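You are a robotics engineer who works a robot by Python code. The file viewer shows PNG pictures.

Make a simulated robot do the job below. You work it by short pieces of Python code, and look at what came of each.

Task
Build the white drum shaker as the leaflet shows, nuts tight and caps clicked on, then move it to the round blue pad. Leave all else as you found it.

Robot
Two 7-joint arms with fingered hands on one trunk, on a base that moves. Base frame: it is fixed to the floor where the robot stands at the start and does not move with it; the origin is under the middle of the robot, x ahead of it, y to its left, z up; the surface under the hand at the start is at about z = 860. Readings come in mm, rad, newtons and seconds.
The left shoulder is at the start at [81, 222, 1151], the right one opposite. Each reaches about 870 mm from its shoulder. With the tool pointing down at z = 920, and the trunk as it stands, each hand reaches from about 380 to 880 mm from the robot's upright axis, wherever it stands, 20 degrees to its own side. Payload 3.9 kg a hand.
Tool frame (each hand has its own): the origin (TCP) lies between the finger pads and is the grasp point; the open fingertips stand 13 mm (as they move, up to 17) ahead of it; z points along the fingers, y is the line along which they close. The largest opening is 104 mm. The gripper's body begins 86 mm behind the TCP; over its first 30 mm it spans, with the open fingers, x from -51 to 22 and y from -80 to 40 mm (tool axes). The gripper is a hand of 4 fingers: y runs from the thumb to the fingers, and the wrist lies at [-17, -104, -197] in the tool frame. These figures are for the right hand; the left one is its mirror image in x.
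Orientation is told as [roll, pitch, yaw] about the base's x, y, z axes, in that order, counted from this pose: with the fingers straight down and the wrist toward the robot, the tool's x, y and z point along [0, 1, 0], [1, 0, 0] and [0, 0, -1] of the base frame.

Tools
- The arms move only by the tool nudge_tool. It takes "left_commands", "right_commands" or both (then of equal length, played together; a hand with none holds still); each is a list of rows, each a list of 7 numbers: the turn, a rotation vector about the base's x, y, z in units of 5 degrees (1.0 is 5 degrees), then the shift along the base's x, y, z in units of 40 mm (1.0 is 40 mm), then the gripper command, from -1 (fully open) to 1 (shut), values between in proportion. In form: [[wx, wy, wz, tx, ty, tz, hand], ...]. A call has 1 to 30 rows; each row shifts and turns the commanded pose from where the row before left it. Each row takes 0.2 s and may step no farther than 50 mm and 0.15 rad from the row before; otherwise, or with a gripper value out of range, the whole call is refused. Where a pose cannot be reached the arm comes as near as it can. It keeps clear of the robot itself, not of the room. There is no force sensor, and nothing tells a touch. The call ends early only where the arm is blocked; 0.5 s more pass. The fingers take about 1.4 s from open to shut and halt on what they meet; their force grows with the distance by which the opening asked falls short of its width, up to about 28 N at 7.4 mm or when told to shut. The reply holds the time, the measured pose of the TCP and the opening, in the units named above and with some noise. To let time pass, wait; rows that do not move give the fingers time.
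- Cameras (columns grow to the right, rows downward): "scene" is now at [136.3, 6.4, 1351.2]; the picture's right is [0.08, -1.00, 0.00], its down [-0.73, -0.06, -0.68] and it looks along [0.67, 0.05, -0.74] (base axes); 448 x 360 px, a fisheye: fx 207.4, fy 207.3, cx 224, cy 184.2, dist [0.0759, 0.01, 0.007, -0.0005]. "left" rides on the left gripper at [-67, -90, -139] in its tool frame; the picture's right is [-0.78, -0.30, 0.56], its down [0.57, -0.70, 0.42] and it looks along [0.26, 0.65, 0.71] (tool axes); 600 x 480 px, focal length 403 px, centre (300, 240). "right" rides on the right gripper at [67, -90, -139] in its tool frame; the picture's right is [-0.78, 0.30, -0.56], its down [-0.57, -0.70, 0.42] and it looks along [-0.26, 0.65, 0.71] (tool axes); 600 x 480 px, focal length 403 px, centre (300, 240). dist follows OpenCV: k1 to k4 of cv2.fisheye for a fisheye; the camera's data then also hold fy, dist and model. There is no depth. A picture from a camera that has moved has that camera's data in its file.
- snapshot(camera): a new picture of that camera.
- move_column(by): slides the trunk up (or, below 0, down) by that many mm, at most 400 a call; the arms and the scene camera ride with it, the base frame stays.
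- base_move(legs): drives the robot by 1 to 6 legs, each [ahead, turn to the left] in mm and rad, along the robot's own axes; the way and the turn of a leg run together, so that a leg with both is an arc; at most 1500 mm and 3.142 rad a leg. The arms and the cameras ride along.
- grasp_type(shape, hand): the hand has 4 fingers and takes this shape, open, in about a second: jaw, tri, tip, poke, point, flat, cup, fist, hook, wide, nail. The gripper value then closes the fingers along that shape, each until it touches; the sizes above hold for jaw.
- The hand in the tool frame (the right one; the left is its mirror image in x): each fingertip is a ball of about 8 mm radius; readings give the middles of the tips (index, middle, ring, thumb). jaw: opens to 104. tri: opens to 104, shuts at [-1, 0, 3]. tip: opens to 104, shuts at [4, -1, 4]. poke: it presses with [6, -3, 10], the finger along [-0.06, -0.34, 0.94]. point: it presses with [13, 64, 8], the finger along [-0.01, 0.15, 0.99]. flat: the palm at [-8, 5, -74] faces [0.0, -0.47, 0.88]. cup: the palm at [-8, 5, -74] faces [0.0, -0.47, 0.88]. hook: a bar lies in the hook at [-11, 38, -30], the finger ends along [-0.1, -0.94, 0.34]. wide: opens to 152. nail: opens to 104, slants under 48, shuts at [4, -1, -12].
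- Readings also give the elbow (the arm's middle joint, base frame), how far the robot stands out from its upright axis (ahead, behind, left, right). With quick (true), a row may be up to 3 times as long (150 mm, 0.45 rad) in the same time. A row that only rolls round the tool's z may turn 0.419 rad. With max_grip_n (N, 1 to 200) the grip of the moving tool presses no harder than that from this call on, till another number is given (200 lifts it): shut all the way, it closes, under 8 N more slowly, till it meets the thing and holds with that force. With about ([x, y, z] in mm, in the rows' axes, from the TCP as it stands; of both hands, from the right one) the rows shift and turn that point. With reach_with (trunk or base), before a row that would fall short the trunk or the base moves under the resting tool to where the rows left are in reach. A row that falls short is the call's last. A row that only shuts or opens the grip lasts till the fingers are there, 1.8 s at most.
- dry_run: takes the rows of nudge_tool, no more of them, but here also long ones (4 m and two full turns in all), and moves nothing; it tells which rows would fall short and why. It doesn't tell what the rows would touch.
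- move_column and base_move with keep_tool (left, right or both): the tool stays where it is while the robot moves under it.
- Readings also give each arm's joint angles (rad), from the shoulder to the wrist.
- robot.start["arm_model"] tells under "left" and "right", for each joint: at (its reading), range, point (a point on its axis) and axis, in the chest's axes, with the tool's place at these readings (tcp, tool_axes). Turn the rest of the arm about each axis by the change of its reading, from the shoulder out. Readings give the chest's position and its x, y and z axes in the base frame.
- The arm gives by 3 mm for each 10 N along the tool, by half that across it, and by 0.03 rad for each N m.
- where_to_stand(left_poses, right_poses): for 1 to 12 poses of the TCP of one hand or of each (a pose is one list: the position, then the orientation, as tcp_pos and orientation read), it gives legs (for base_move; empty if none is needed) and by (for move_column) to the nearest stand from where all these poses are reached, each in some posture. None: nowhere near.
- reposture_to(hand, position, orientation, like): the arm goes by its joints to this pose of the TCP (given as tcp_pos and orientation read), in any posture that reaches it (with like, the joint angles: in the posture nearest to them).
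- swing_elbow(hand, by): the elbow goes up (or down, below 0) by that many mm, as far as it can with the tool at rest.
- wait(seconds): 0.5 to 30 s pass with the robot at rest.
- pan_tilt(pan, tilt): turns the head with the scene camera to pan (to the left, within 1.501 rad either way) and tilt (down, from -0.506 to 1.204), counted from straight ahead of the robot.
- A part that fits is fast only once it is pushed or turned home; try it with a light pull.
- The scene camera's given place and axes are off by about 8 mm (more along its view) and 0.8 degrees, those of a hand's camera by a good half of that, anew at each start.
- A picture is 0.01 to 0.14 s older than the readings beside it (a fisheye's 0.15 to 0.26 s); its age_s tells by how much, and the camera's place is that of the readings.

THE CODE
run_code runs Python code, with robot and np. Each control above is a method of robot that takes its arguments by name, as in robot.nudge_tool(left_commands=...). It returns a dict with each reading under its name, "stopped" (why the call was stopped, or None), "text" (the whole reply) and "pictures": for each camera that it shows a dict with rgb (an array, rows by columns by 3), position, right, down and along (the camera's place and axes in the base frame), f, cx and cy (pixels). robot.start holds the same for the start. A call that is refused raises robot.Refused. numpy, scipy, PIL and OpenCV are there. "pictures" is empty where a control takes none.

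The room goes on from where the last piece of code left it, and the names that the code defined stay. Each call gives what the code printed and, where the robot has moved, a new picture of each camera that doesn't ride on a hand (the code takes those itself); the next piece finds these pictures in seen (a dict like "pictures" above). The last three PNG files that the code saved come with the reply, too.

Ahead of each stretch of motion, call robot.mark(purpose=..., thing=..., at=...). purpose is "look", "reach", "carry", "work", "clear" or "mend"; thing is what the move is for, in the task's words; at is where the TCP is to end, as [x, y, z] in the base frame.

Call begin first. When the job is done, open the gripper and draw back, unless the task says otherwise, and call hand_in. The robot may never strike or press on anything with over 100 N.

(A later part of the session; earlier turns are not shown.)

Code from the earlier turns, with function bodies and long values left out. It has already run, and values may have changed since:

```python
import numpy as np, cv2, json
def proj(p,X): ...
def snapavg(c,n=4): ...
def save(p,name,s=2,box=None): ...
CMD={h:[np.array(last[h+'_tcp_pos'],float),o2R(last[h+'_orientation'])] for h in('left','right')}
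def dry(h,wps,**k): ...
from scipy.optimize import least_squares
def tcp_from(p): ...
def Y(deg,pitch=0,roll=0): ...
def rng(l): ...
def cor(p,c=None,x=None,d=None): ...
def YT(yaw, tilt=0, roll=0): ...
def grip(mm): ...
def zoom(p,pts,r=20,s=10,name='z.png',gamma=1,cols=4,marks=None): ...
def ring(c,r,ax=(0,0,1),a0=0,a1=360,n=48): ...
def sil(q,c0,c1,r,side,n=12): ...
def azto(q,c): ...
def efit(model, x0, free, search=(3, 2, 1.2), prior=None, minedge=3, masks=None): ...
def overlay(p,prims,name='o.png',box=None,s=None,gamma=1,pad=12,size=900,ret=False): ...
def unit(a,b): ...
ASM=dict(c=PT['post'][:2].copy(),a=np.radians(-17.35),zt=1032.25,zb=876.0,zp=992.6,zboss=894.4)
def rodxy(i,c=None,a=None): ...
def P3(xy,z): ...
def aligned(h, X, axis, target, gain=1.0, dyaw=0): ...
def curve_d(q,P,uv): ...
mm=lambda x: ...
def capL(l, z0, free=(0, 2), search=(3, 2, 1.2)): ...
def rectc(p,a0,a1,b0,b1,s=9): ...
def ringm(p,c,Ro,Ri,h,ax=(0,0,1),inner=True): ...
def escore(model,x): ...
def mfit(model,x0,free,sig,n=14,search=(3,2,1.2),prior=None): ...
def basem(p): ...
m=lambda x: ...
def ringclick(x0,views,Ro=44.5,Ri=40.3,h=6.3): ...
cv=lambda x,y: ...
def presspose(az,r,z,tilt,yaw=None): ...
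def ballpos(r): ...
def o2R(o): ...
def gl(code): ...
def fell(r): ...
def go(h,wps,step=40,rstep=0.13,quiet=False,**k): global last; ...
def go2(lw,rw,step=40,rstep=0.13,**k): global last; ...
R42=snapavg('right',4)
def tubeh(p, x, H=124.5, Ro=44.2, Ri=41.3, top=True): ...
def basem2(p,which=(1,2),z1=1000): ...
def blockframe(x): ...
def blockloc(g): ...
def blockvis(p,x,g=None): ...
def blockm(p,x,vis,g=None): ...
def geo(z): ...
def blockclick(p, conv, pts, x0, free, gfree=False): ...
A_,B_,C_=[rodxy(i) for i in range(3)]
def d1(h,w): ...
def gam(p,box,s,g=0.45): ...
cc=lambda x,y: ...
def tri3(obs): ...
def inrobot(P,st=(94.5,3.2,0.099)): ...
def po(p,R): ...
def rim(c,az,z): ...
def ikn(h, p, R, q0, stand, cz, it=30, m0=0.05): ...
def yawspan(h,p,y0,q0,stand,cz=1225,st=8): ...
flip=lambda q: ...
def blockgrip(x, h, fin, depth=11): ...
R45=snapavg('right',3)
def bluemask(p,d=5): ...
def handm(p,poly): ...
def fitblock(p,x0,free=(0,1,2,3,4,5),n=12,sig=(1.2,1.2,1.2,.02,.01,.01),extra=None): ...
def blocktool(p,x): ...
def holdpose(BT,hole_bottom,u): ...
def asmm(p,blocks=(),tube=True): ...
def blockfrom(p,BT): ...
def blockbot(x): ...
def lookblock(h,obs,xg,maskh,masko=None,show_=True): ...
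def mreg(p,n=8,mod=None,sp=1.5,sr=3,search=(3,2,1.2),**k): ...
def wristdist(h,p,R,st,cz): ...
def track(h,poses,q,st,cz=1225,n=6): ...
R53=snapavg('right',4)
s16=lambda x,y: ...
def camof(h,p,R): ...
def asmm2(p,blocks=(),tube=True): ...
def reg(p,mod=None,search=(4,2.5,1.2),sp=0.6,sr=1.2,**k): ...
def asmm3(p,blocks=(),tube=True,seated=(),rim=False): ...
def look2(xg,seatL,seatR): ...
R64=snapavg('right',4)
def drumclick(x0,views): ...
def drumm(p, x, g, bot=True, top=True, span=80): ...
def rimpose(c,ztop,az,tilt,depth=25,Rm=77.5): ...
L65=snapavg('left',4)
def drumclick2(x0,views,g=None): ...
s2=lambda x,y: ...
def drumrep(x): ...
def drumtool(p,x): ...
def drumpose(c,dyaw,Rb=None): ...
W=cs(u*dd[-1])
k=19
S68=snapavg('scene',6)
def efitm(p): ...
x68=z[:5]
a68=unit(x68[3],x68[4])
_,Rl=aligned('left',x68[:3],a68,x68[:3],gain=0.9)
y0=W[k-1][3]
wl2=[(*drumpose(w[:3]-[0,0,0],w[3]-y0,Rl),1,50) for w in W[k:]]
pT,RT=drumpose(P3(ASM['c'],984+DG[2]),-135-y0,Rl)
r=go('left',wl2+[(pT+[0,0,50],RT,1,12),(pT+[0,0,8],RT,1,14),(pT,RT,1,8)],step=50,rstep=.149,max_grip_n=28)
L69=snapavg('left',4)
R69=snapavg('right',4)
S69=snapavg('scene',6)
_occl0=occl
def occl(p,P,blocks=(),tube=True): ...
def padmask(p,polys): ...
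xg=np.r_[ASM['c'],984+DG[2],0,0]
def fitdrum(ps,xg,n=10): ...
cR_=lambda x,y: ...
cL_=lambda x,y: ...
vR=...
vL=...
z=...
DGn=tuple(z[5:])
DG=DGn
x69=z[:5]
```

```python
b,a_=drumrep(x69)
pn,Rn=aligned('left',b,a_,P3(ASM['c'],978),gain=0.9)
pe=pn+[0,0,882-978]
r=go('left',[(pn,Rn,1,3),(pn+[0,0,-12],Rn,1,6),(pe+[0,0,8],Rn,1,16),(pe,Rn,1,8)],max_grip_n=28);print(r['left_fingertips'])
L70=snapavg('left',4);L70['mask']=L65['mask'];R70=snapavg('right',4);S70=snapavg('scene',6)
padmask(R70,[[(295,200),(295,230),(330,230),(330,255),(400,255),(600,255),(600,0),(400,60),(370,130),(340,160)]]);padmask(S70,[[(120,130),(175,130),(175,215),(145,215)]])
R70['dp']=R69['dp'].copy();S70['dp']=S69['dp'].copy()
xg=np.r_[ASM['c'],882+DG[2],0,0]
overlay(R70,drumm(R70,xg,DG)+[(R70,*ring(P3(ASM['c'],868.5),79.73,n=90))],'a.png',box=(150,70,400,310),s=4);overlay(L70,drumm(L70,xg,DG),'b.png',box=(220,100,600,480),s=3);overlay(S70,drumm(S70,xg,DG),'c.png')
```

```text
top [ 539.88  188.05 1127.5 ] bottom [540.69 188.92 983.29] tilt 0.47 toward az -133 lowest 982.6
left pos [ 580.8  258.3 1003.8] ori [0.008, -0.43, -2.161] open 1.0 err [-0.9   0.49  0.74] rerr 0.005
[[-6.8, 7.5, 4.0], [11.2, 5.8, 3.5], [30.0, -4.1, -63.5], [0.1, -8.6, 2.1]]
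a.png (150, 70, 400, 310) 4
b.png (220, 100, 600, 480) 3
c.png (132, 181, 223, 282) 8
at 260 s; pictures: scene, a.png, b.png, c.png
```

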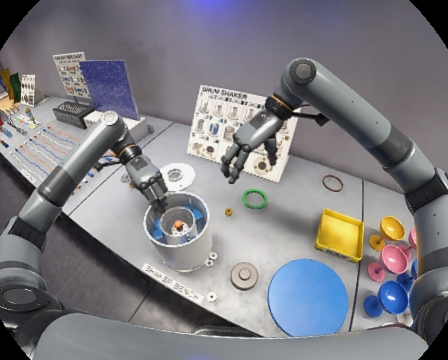

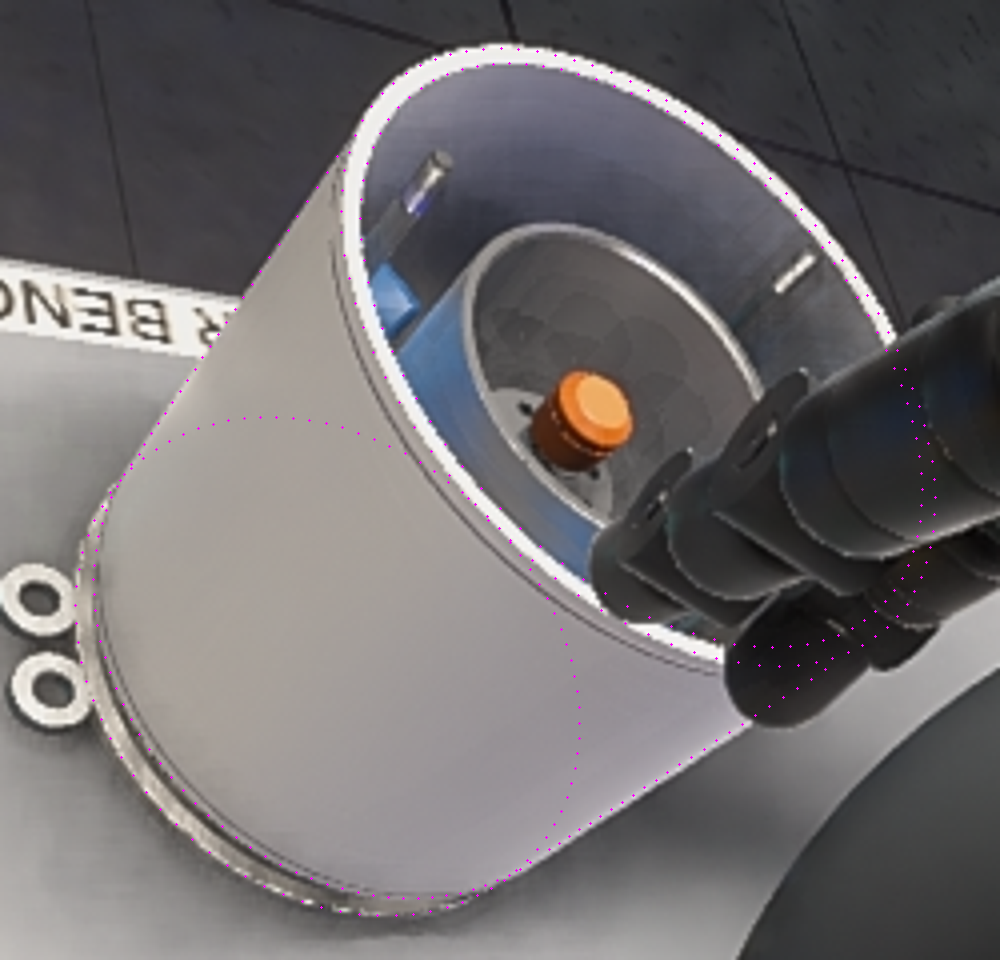

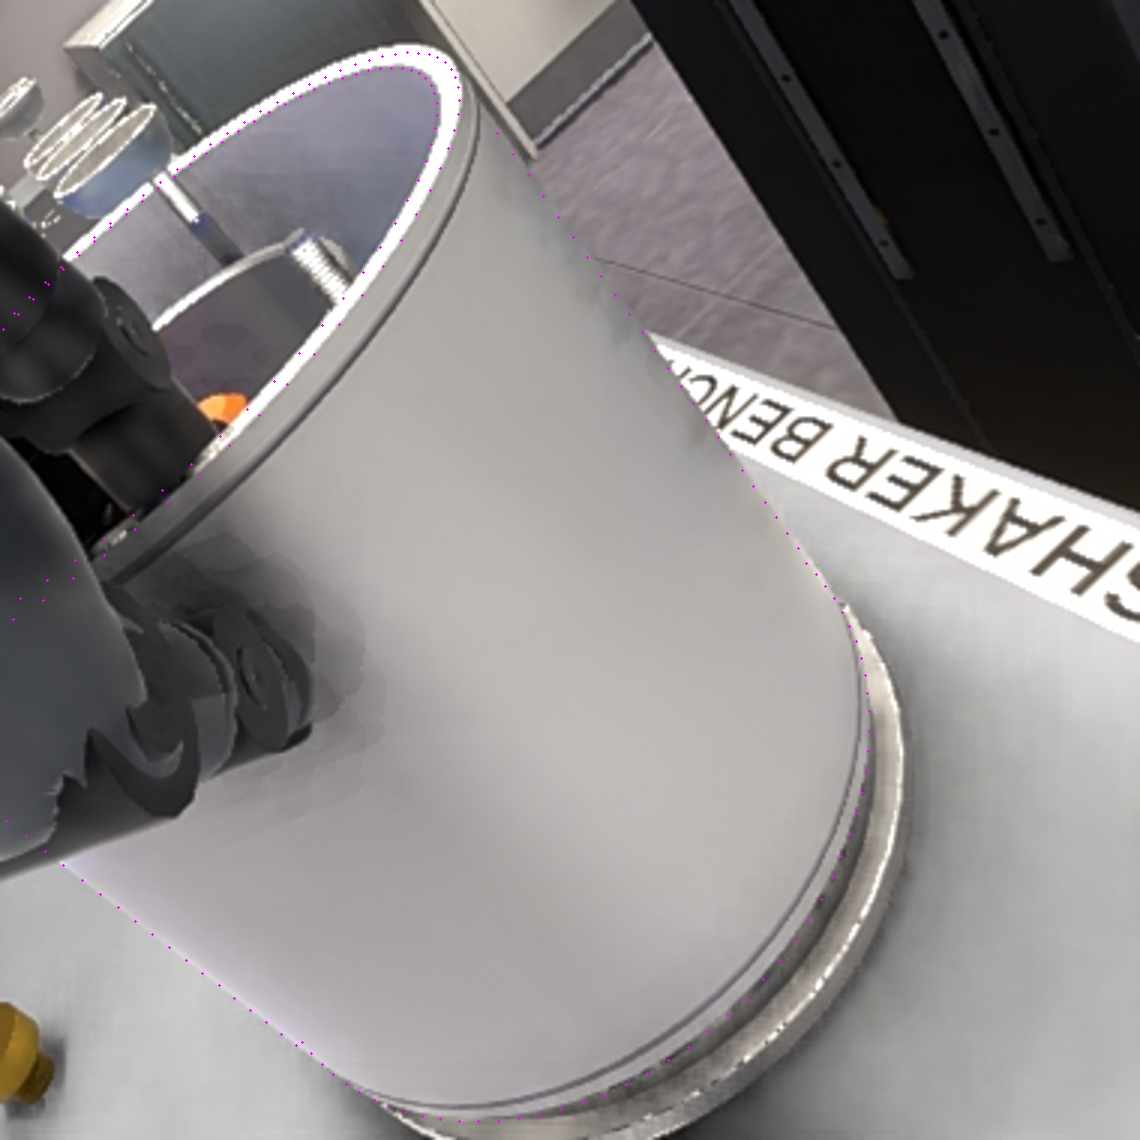

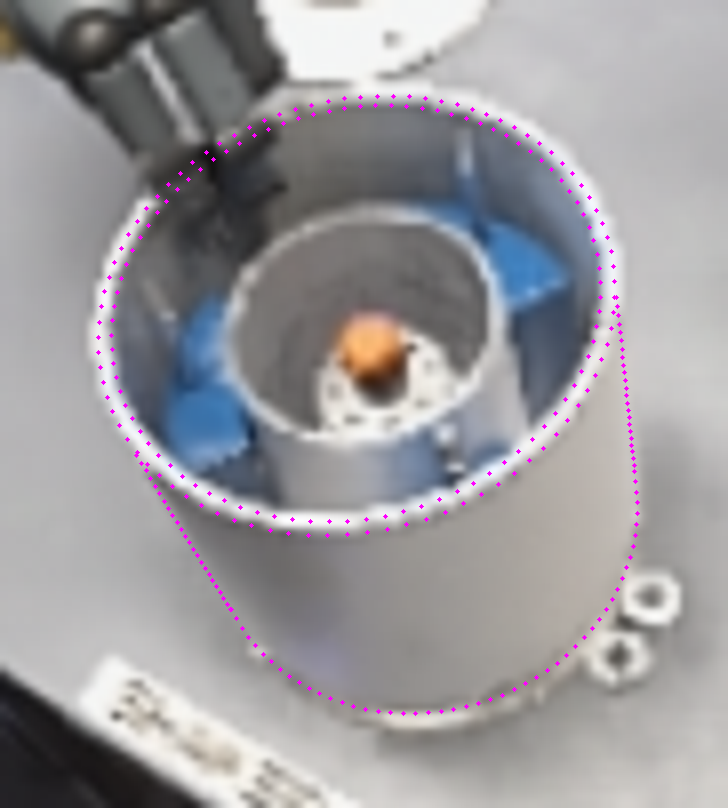

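```python
pf=pe+[0.3,0,-15]
r=go('left',[(pf,Rn,1,3)],max_grip_n=28);print(r['left_fingertips'])
L71=snapavg('left',4);L71['mask']=L65['mask'];R71=snapavg('right',4);S71=snapavg('scene',6)
R71['mask']=R70['mask'];S71['mask']=S70['mask'];R71['dp']=R69['dp'].copy();S71['dp']=S69['dp'].copy()
xg=np.r_[ASM['c'],869+DG[2],0,0]
overlay(R71,drumm(R71,xg,DG),'a.png',box=(150,70,400,310),s=4);overlay(L71,drumm(L71,xg,DG),'b.png',box=(220,100,600,480),s=3);overlay(S71,drumm(S71,xg,DG),'c.png')
```

```text
left pos [580.7 257.7 990.3] ori [0.008, -0.43, -2.161] open 0.9 err [-1.3  -0.11  2.24] rerr 0.005
[[-6.8, 7.5, 4.0], [11.2, 5.8, 3.5], [30.0, -4.1, -63.5], [0.1, -8.6, 2.1]]
a.png (150, 70, 400, 310) 4
b.png (220, 100, 600, 480) 3
c.png (133, 184, 223, 283) 9
at 261 s; pictures: scene, a.png, b.png, c.png
```

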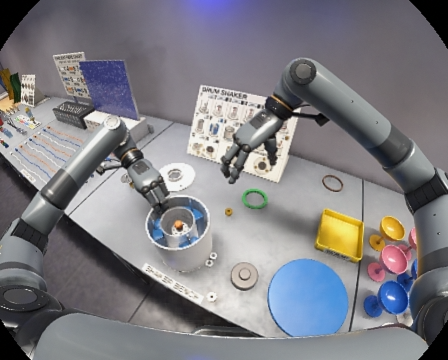

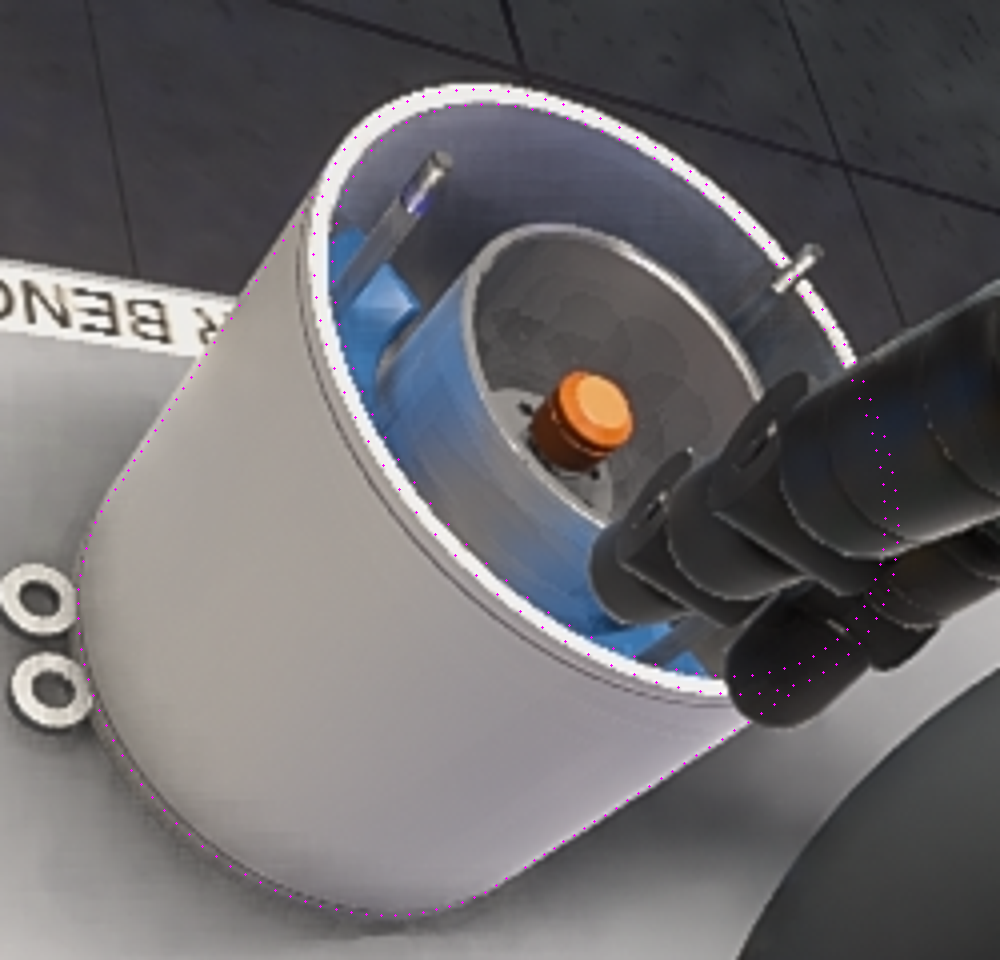

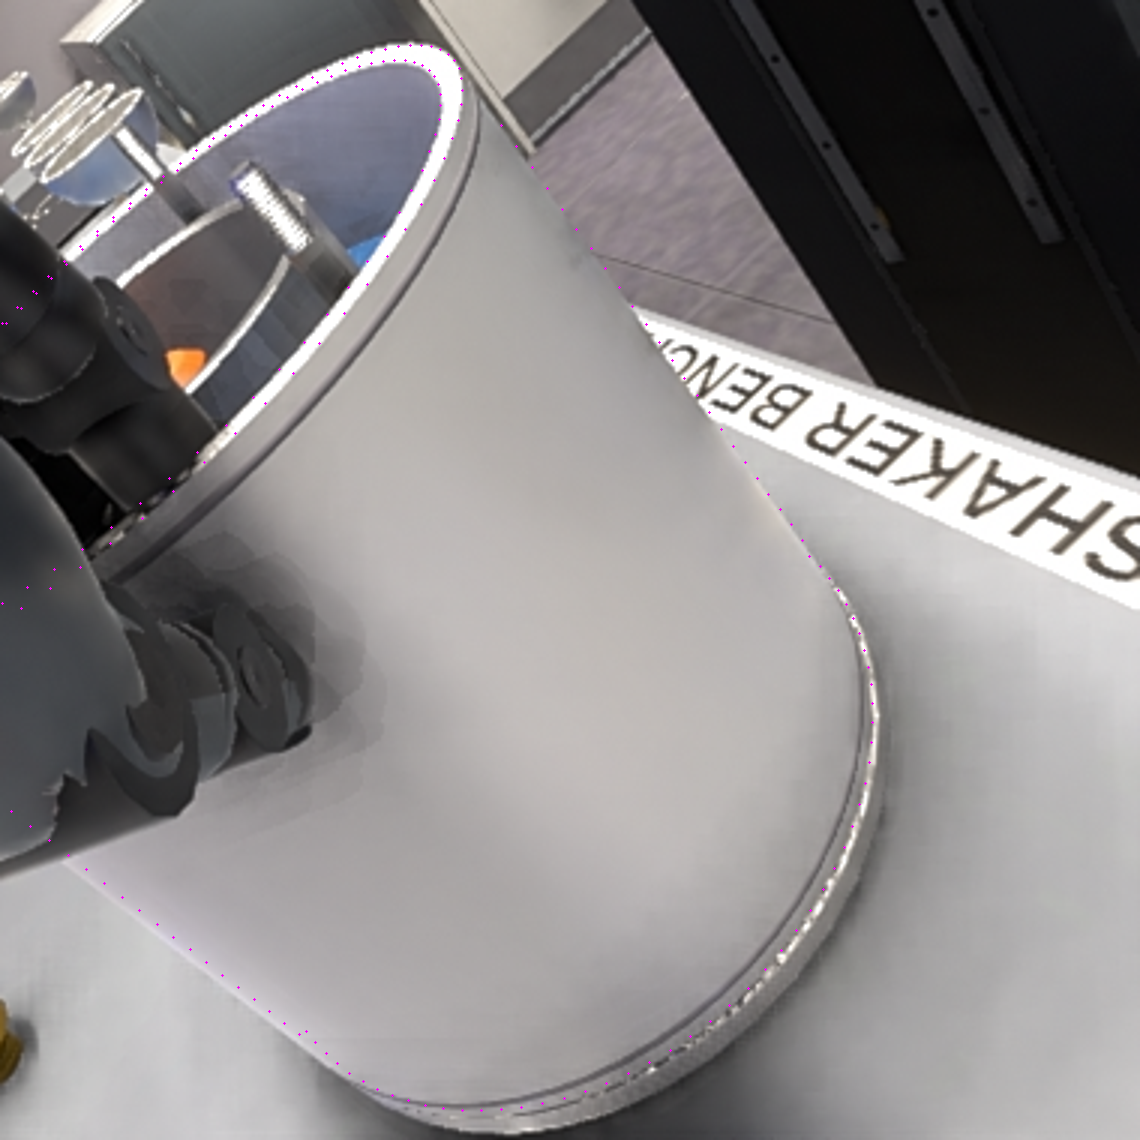

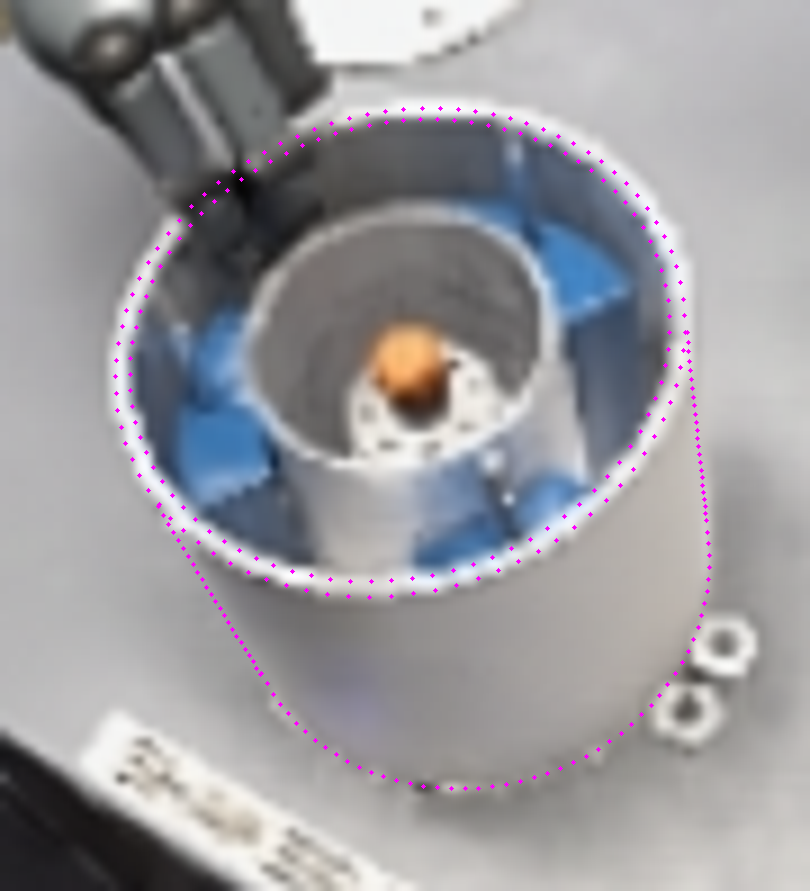

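```python
ASM['drum']=np.r_[ASM['c'],1013.6,0,0]
cg=zoom(R45,[(281,109)],r=46,s=10,name='a.png');cg2=zoom(R42,[(220,184)],r=40,s=11,name='b.png')
cl=zoom(R53,[(262,195)],r=75,s=6,name='c.png')
```

```text
a.png [(235, 63)] tile 920
b.png [(180, 144)] tile 880
c.png [(187, 120)] tile 900
at 261 s; pictures: a.png, b.png, c.png
```

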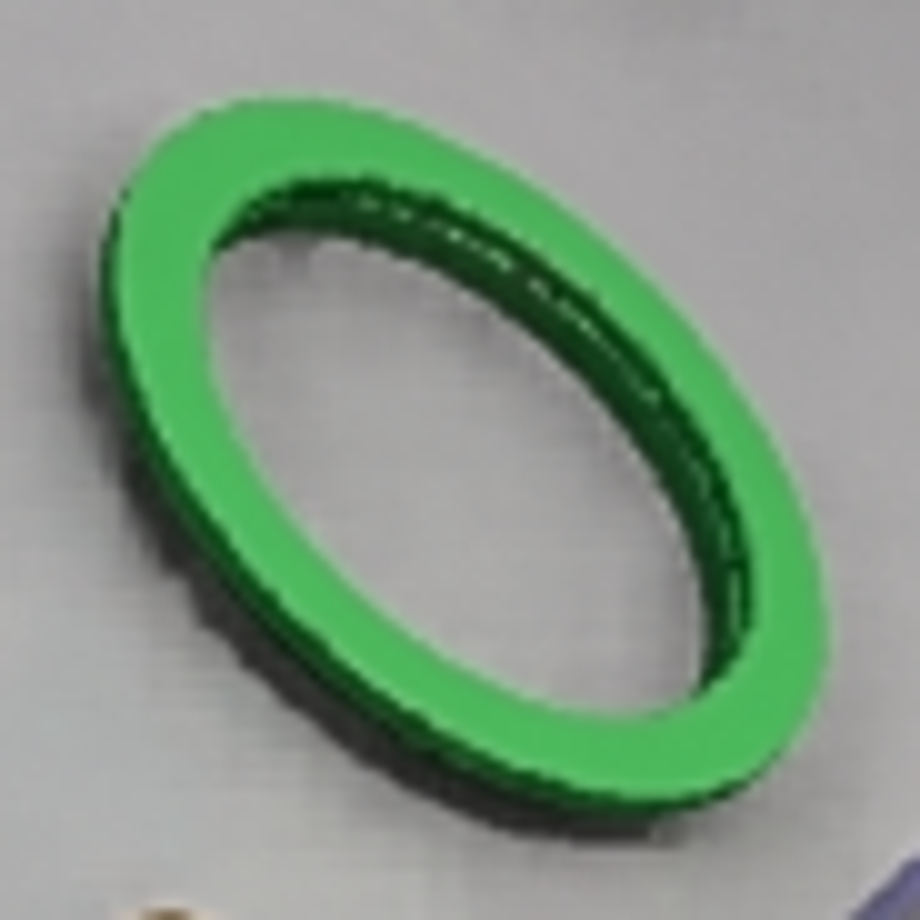

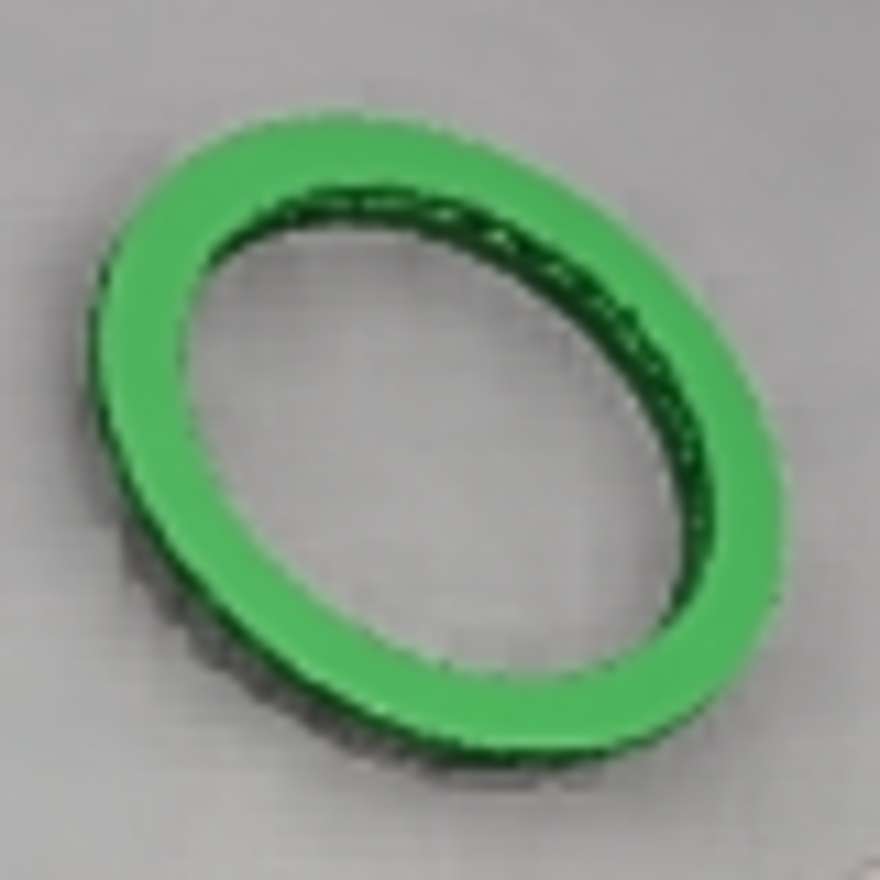

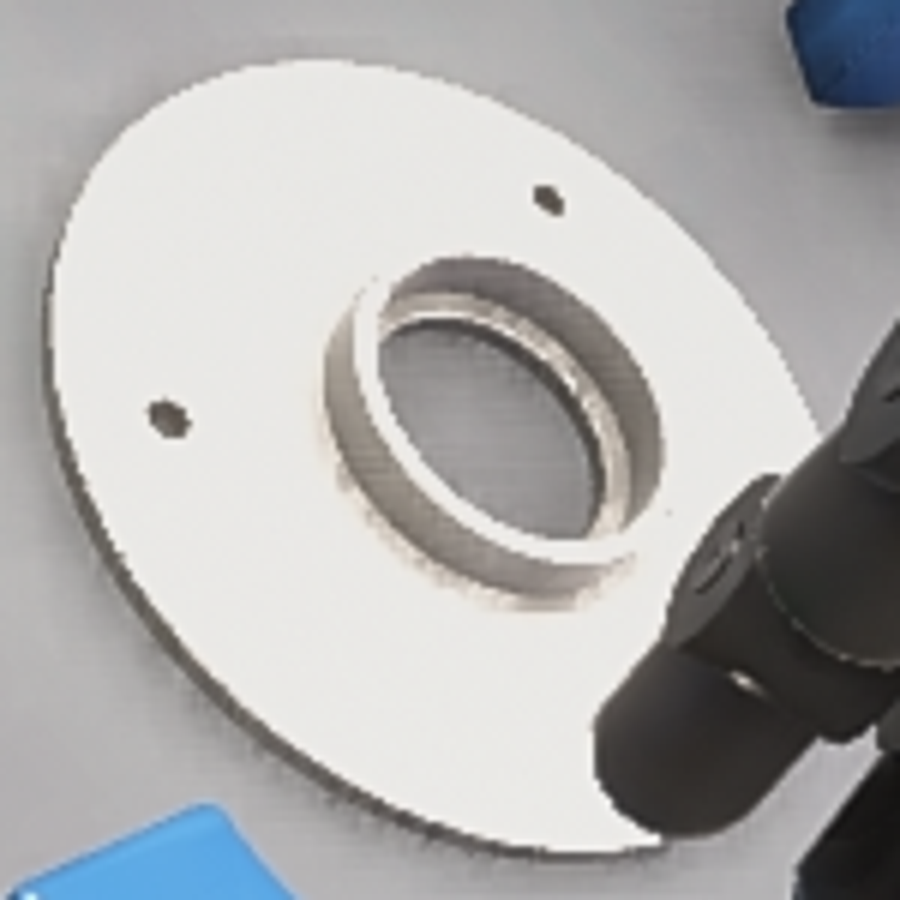

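```python
def circfit(x0,views,curves):
    def f(x):
        C=curves(x);r=[]
        for p,conv,d in views:
            q=cor(p)
            for k,L in d.items():r+=[curve_d(q,C[k],conv(*xy)) for xy in L]
        return np.array(r)
    s=least_squares(f,x0);print('rms %.2f'%np.sqrt(np.mean(s.fun**2)),s.x);return s.x
cur=lambda x:dict(ot=ring(P3(x[:2],x[2]),x[3],n=1440)[0],it=ring(P3(x[:2],x[2]),x[4],n=1440)[0],ob=ring(P3(x[:2],x[2]-x[5]),x[3],n=1440)[0],ib=ring(P3(x[:2],862.5),x[4],n=1440)[0])
xG=circfit([772,4,870,46.5,35.5,3],[(R45,cg,dict(ot=[(117,260),(160,140),(290,96),(450,150),(640,290),(790,500),(830,640),(790,745),(660,799),(500,765),(300,620),(160,410)],it=[(207,290),(250,200),(350,176),(550,265),(700,440),(754,600),(715,690),(620,718),(450,675),(280,510)],ob=[(99,270),(140,420),(290,640),(480,778),(640,818)],ib=[(290,228),(450,275),(620,425),(700,620)])),
  (R42,cg2,dict(ot=[(100,340),(170,175),(350,112),(580,205),(740,390),(790,540),(720,690),(540,752),(340,695),(170,530)],it=[(188,360),(240,225),(370,185),(560,255),(690,420),(715,520),(660,640),(540,680),(370,630),(230,485)],ob=[(86,350),(165,550),(340,712),(520,770)],ib=[(360,226),(540,295),(660,430),(682,530)]))],cur)
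gy=66.
gR=Y(gy);hvG=P3(xG[:2],930)+gR@np.array([12,-30,0])
obL=(np.array([705,305,1060.]),YT(-108,10))
print(proj(camof('left',*obL),np.array([P3(ASM['c'],1012),P3(A_,1032),P3(B_,1032),P3(C_,1032),P3(ASM['c'],870)])).round().tolist())
print(proj(camof('right',hvG,gR),np.array([P3(xG[:2],870),P3(xG[:2]+[46,0],870),P3(xG[:2]-[46,0],870)])).round().tolist())
print(dry('right',[(hvG,gR),(P3(xG[:2],871),gR),(P3(xG[:2],1050),gR),(P3(ASM['c'],1060),gR),(P3(ASM['c'],1012),gR)]))
print(dry('left',[(pf+[0,0,45],Rn),obL]))
```

```text
rms 0.52 [763.6   -1.63 870.87  45.21  35.08   2.73]
[[420.0, 86.0], [336.0, 123.0], [493.0, 52.0], [413.0, 17.0], [484.0, 204.0]]
[[275.0, 316.0], [336.0, 326.0], [200.0, 304.0]]
every row is in reach
right fingertips at the last pose, as now bent (base frame): [[556.0, 248.0, 1008.0], [577.0, 239.0, 1008.0], [567.0, 171.0, 1065.0], [519.0, 134.0, 1009.0]]
every row is in reach
left fingertips at the last pose, as now bent (base frame): [[695.0, 301.0, 1057.0], [712.0, 296.0, 1058.0], [737.0, 311.0, 1122.0], [706.0, 313.0, 1057.0]]
at 261 s; pictures: scene
```

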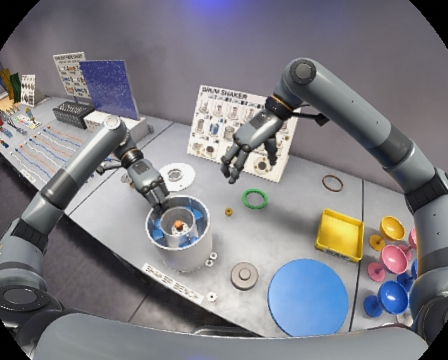

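```python
obL=(np.array([700,305,1080.]),YT(-108,10))
robot.mark(purpose='clear',thing='white drum',at=[float(v) for v in obL[0]])
r=go('left',[(pf+[0,0,1.5],Rn,grip(14))],max_grip_n=28)
r=go('left',[(None,None,grip(14))],max_grip_n=28);print(r['left_fingertips'])
assert r['left_opening']>9
robot.mark(purpose='reach',thing='green ring',at=[float(v) for v in P3(xG[:2],871)])
r=go2([(pf+[0,0,22],Rn,grip(14),11),(pf+[2,3,52],Rn,grip(14),15),(*obL,grip(80),20)],[((705,-15,1030),Y(98),-1,25),(hvG,gR,-1,18)],max_grip_n=28)
R72=snapavg('right',4);L72=snapavg('left',4)
save(R72,'a.png',1.6);save(L72,'b.png',1.6)
```

```text
left pos [580.6 257.5 990.2] ori [0.007, -0.426, -2.162] open 5.0 err [-1.4  -0.31  0.64] rerr 0.009
left pos [580.5 257.5 989.9] ori [0.01, -0.429, -2.16] open 12.9 err [-1.5  -0.31  0.34] rerr 0.004
[[-7.5, 15.2, 4.4], [11.4, 15.9, 3.8], [29.8, -6.7, -56.9], [0.3, -15.4, 3.0]]
left pos [ 699.5  305.3 1079.6] ori [-0.005, -0.176, -1.89] open 80.0 err [-0.5  0.3 -0.4] rerr 0.008
right pos [739.5 -24.7 928.5] ori [-0.005, -0.002, 1.156] open 102.8 err [-0.94 -0.55 -1.5 ] rerr 0.007
at 265 s; pictures: scene, a.png, b.png
```

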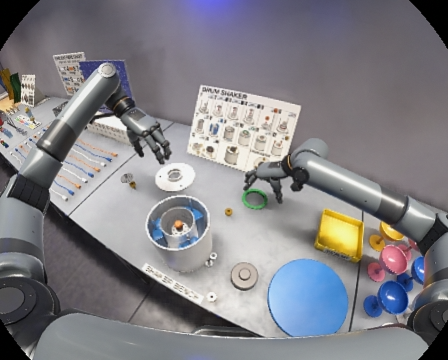

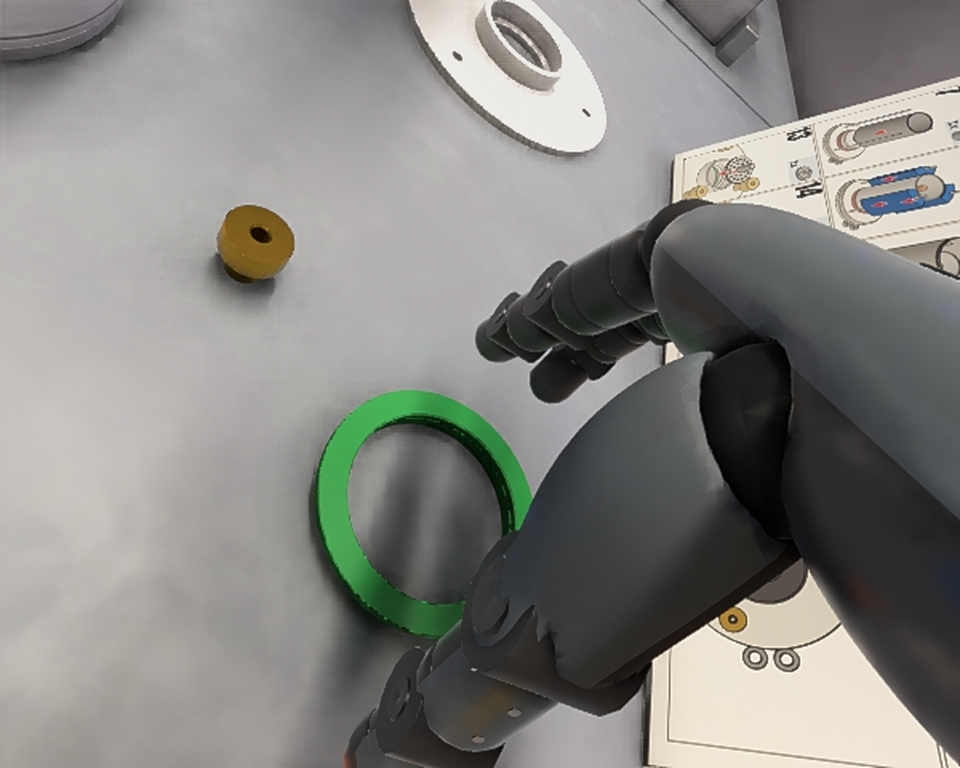

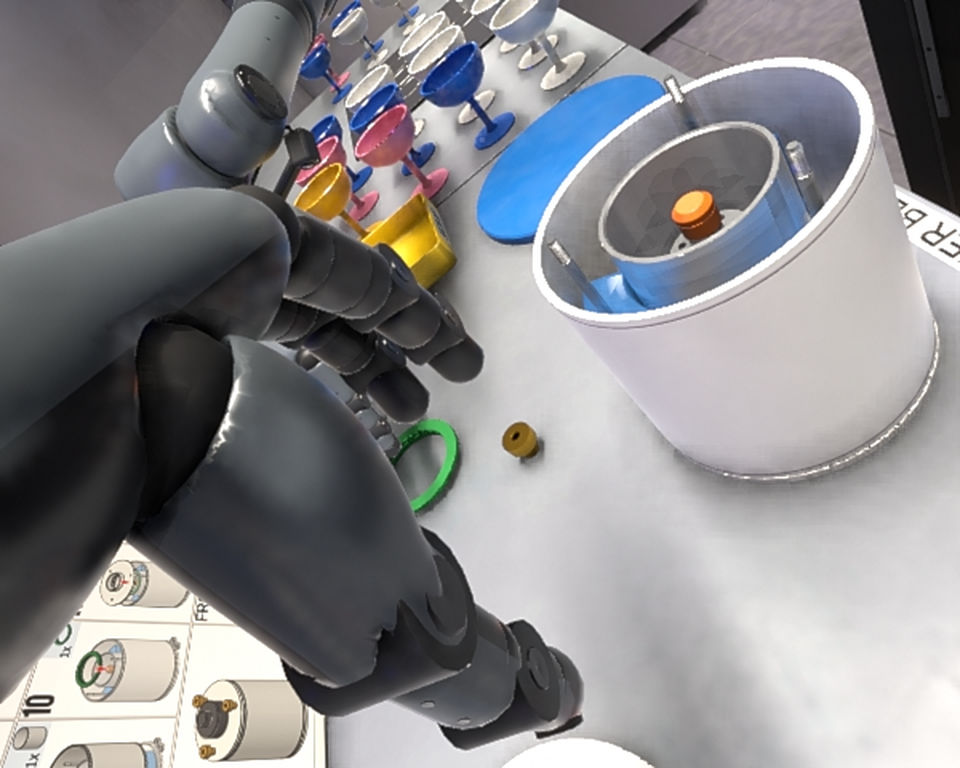

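```python
handm(R72,[[(600,110),(420,115),(340,165),(295,200),(295,230),(330,235),(335,255),(365,255),(330,310),(295,355),(285,385),(250,400),(215,450),(215,480),(600,480)]])
def greenm(p,x,g=(45.2,35.1,2.9)):
    a=unit(x[3],x[4]);c=np.array(x[:3]);return [(p,*ring(c,g[0],a,n=100)),(p,*ring(c,g[1],a,n=100))]
xg_=mfit(lambda z:greenm(R72,np.r_[z[:2],870.9,0,0],z[2:]),[763.6,-1.6,45.2,35.1],[0,1,2,3],[2,2,.2,.2],n=10)
overlay(R72,greenm(R72,np.r_[xg_[:2],870.9,0,0],xg_[2:]),'a.png')
def topm(p,rim=True,tube=True,base=True,zmin=1014):
    q=cor(p);c=ASM['c'];o=[];az=azto(q,P3(c,0));xd=ASM['drum']
    for i in range(3):
        for s in(1,-1):o.append((p,*sil(q,P3(rodxy(i),zmin),P3(rodxy(i),1030),2.85,s,8)))
        o.append((p,*ring(P3(rodxy(i),ASM['zt']),2.05,n=14)))
    if rim:o+=[(p,*ring(xd[:3],r_,n=100)) for r_ in(DG[0]+.15,DG[1])]
    if tube:o+=[(p,*ring(P3(c+ASM['tubec'],ASM['ztube']),r_,n=60)) for r_ in(44.2,41.3)]
    o+=[(p,*sil(q,P3(xd[:2],878),P3(xd[:2],1005),DG[0],s,24)) for s in(1,-1)]
    if base:o.append((p,*ring(P3(c,868.5),79.73,a0=az-70,a1=az+70,n=40)))
    return o
mreg(L72,mod=topm,sp=1.2,sr=2,search=(2,1.5,1.1))
overlay(L72,topm(L72),'b.png',s=4)
```

```text
3197 [763.45  -1.6   45.58  35.11]
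   3195 [763.46  -1.6   45.59  35.11]
   3195 [763.46  -1.6   45.59  35.11]
a.png (186, 231, 347, 409) 5
  mreg left [9227, 9227, 9223, 8989, 8838, 7188, 6071, 5550] [ 0.23 -1.65  0.92 -0.54  0.42  1.19]
b.png (321, 23, 598, 312) 4
at 265 s; pictures: a.png, b.png
```

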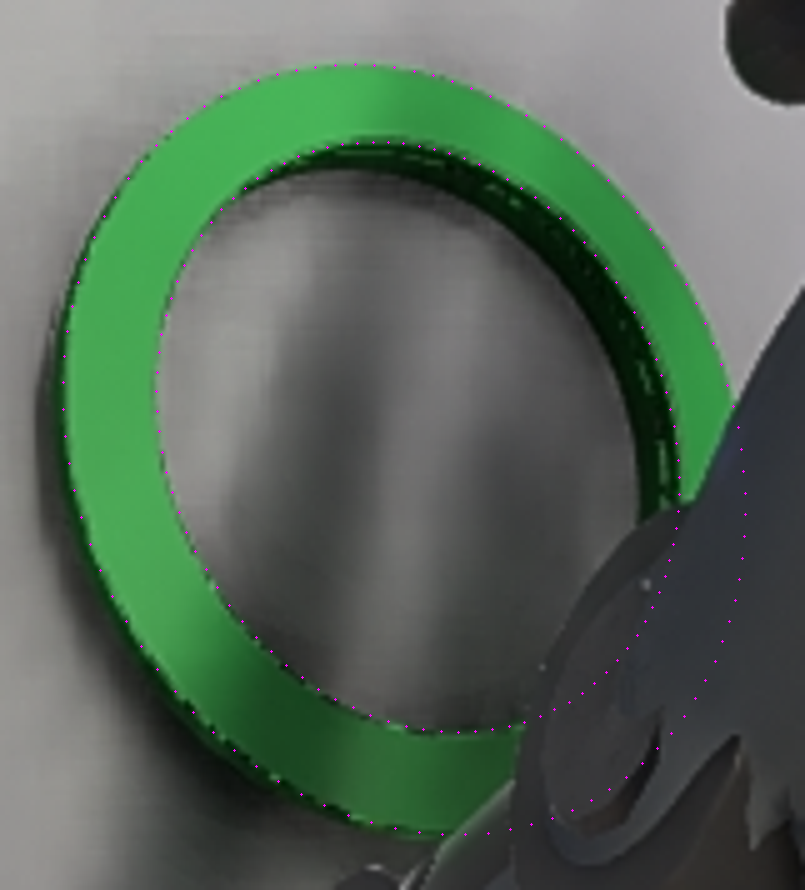

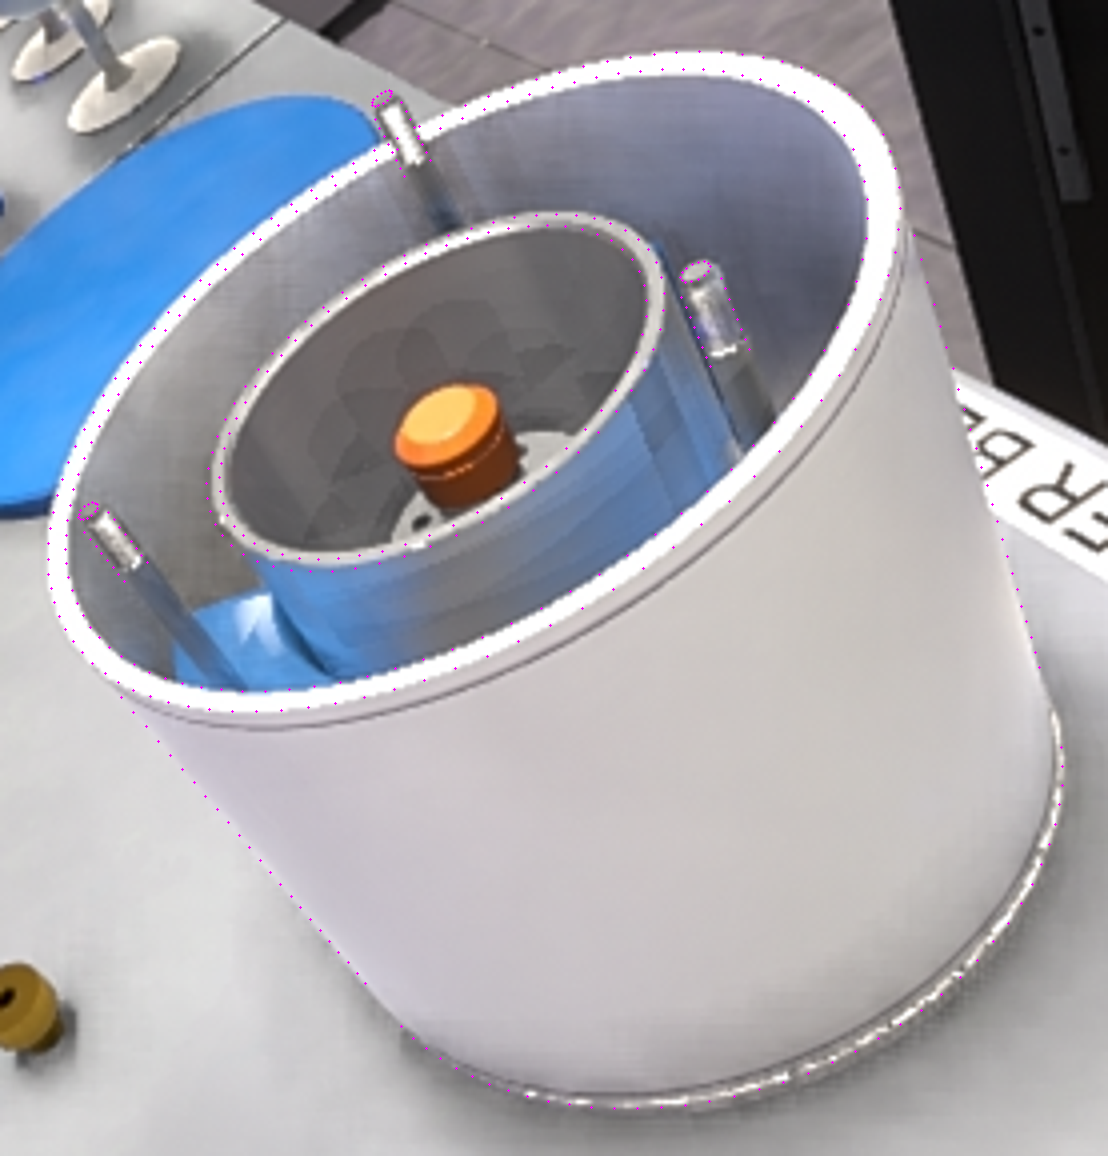

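```python
GG=(45.58,35.11,2.9);cG=np.array(xg_[:2]);gRt=YT(66,1.0)
gpG=P3(cG,873)-gRt@np.array([0.3,-0.5,0])+[0.8,0.5,1.0]
r=go('right',[(gpG+[0,0,22],gRt,-1,16),(gpG+[0,0,5],gRt,-1,9),(gpG,gRt,-1,5)],max_grip_n=4);print(r['right_fingertips'])
R73=snapavg('right',3);R73['mask']=R72['mask']
x73=mfit(lambda z:greenm(R73,z,GG),np.r_[cG,870.9,0,0],[0,1,2],[1.5,1.5,1],n=8);t,R=tcp_from(R73);print('in tool',R.T@(x73[:3]-t))
overlay(R73,greenm(R73,x73,GG),'a.png')
```

```text
right pos [764.8  -1.4 871.7] ori [0.001, -0.019, 1.155] open 102.8 err [ 0.07 -0.64 -2.31] rerr 0.004
[[12.0, 59.1, 3.0], [-10.3, 59.5, 2.9], [-29.4, -6.6, -54.6], [0.2, -59.4, 1.6]]
   2357 [762.69  -3.07 870.71]
   2357 [762.69  -3.07 870.72]
   2357 [762.69  -3.07 870.72]
in tool [ 1.68 -2.35  2.09]
a.png (176, 214, 385, 453) 3
at 267 s; pictures: scene, a.png
```

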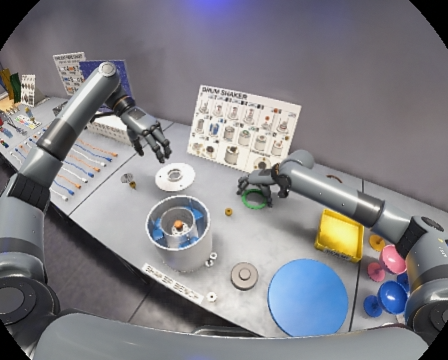

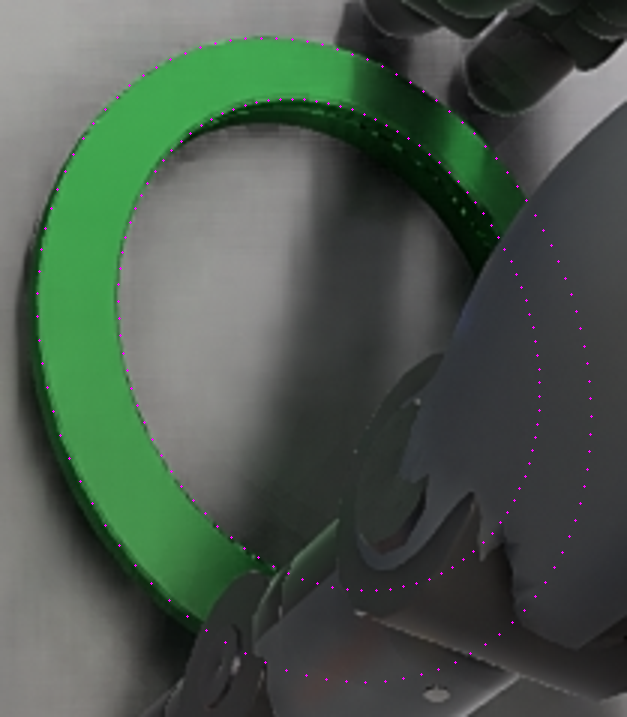

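```python
r=go('right',[(None,None,1)],max_grip_n=4);print(r['right_fingertips'])
robot.mark(purpose='carry',thing='green ring',at=[float(v) for v in P3(ASM['c'],1014)])
r=go('right',[(gpG+[0,0,6],gRt,1,6),(gpG+[-2,2,30],gRt,1,12)],max_grip_n=4);print(r['right_fingertips'])
R74=snapavg('right',3);handm(R74,[[(600,110),(420,115),(340,165),(300,195),(300,235),(335,245),(335,262),(365,262),(330,310),(295,350),(280,380),(245,385),(222,430),(222,480),(600,480)]])
t,R=tcp_from(R74);c0=t+R@np.array([0.5,-1,2.1])
x74=mfit(lambda z:greenm(R74,z,GG),np.r_[c0,0,0],[0,1,2,3,4],[1.5,1.5,1,.02,.02],n=16);print('in tool',R.T@(x74[:3]-t),R.T@unit(*x74[3:]),np.degrees(x74[3:]))
overlay(R74,greenm(R74,x74,GG),'a.png')
```

```text
right pos [764.8  -1.5 871.8] ori [-0.001, -0.019, 1.155] open 82.9 err [ 0.07 -0.74 -2.21] rerr 0.004
[[10.8, 50.8, 4.0], [-11.5, 49.3, 4.1], [-30.5, -7.4, -57.1], [-0.7, -51.0, 2.4]]
right pos [763.    1.7 902.4] ori [-0.001, -0.02, 1.155] open 81.6 err [ 0.27  0.46 -1.61] rerr 0.004
[[10.8, 50.8, 4.0], [-11.0, 49.2, 2.8], [-30.6, -5.9, -60.8], [-0.7, -51.0, 2.4]]
   2227 [761.03   1.99 901.84   0.03  -0.02]
   2226 [761.02   1.98 901.87   0.04  -0.02]
   2225 [761.04   2.02 901.82   0.03  -0.02]
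in tool [ 1.89 -0.25  1.86] [-0.04  0.02 -1.  ] [ 2.   -1.05]
a.png (180, 209, 383, 447) 3
at 269 s; pictures: scene, a.png
```

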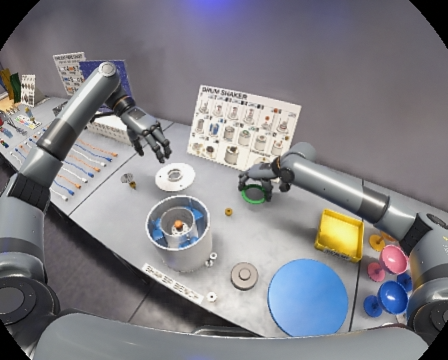

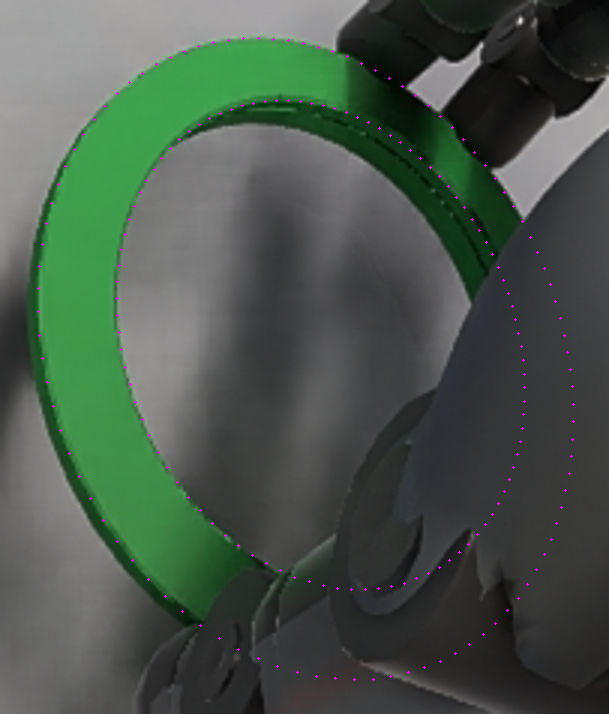

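```python
tc_=ASM['c']+ASM['tubec']
pn,Rn=aligned('right',x74[:3],unit(*x74[3:]),P3(tc_,1023),gain=0.8)
w=[(gpG+[-25,20,110],None,1,30),((660,90,1058),Rn,1,30),(pn+[10,-9,34],Rn,1,30),(pn+[0,0,26],Rn,1,10),(pn,Rn,1,9)]
r=go('right',w,max_grip_n=4);print(r['right_fingertips'])
R75=snapavg('right',4);L75=snapavg('left',4);R75['mask']=R74['mask']
save(R75,'a.png',1.6);save(L75,'b.png',3,(300,0,600,310))
```

```text
right pos [ 544.8  189.4 1023.9] ori [-0.033, -0.017, 1.158] open 81.9 err [ 0.12  0.74 -1.32] rerr 0.006
[[10.8, 50.8, 4.0], [-11.0, 49.2, 2.8], [-30.0, -4.9, -61.0], [-0.7, -51.0, 2.4]]
at 273 s; pictures: scene, a.png, b.png
```

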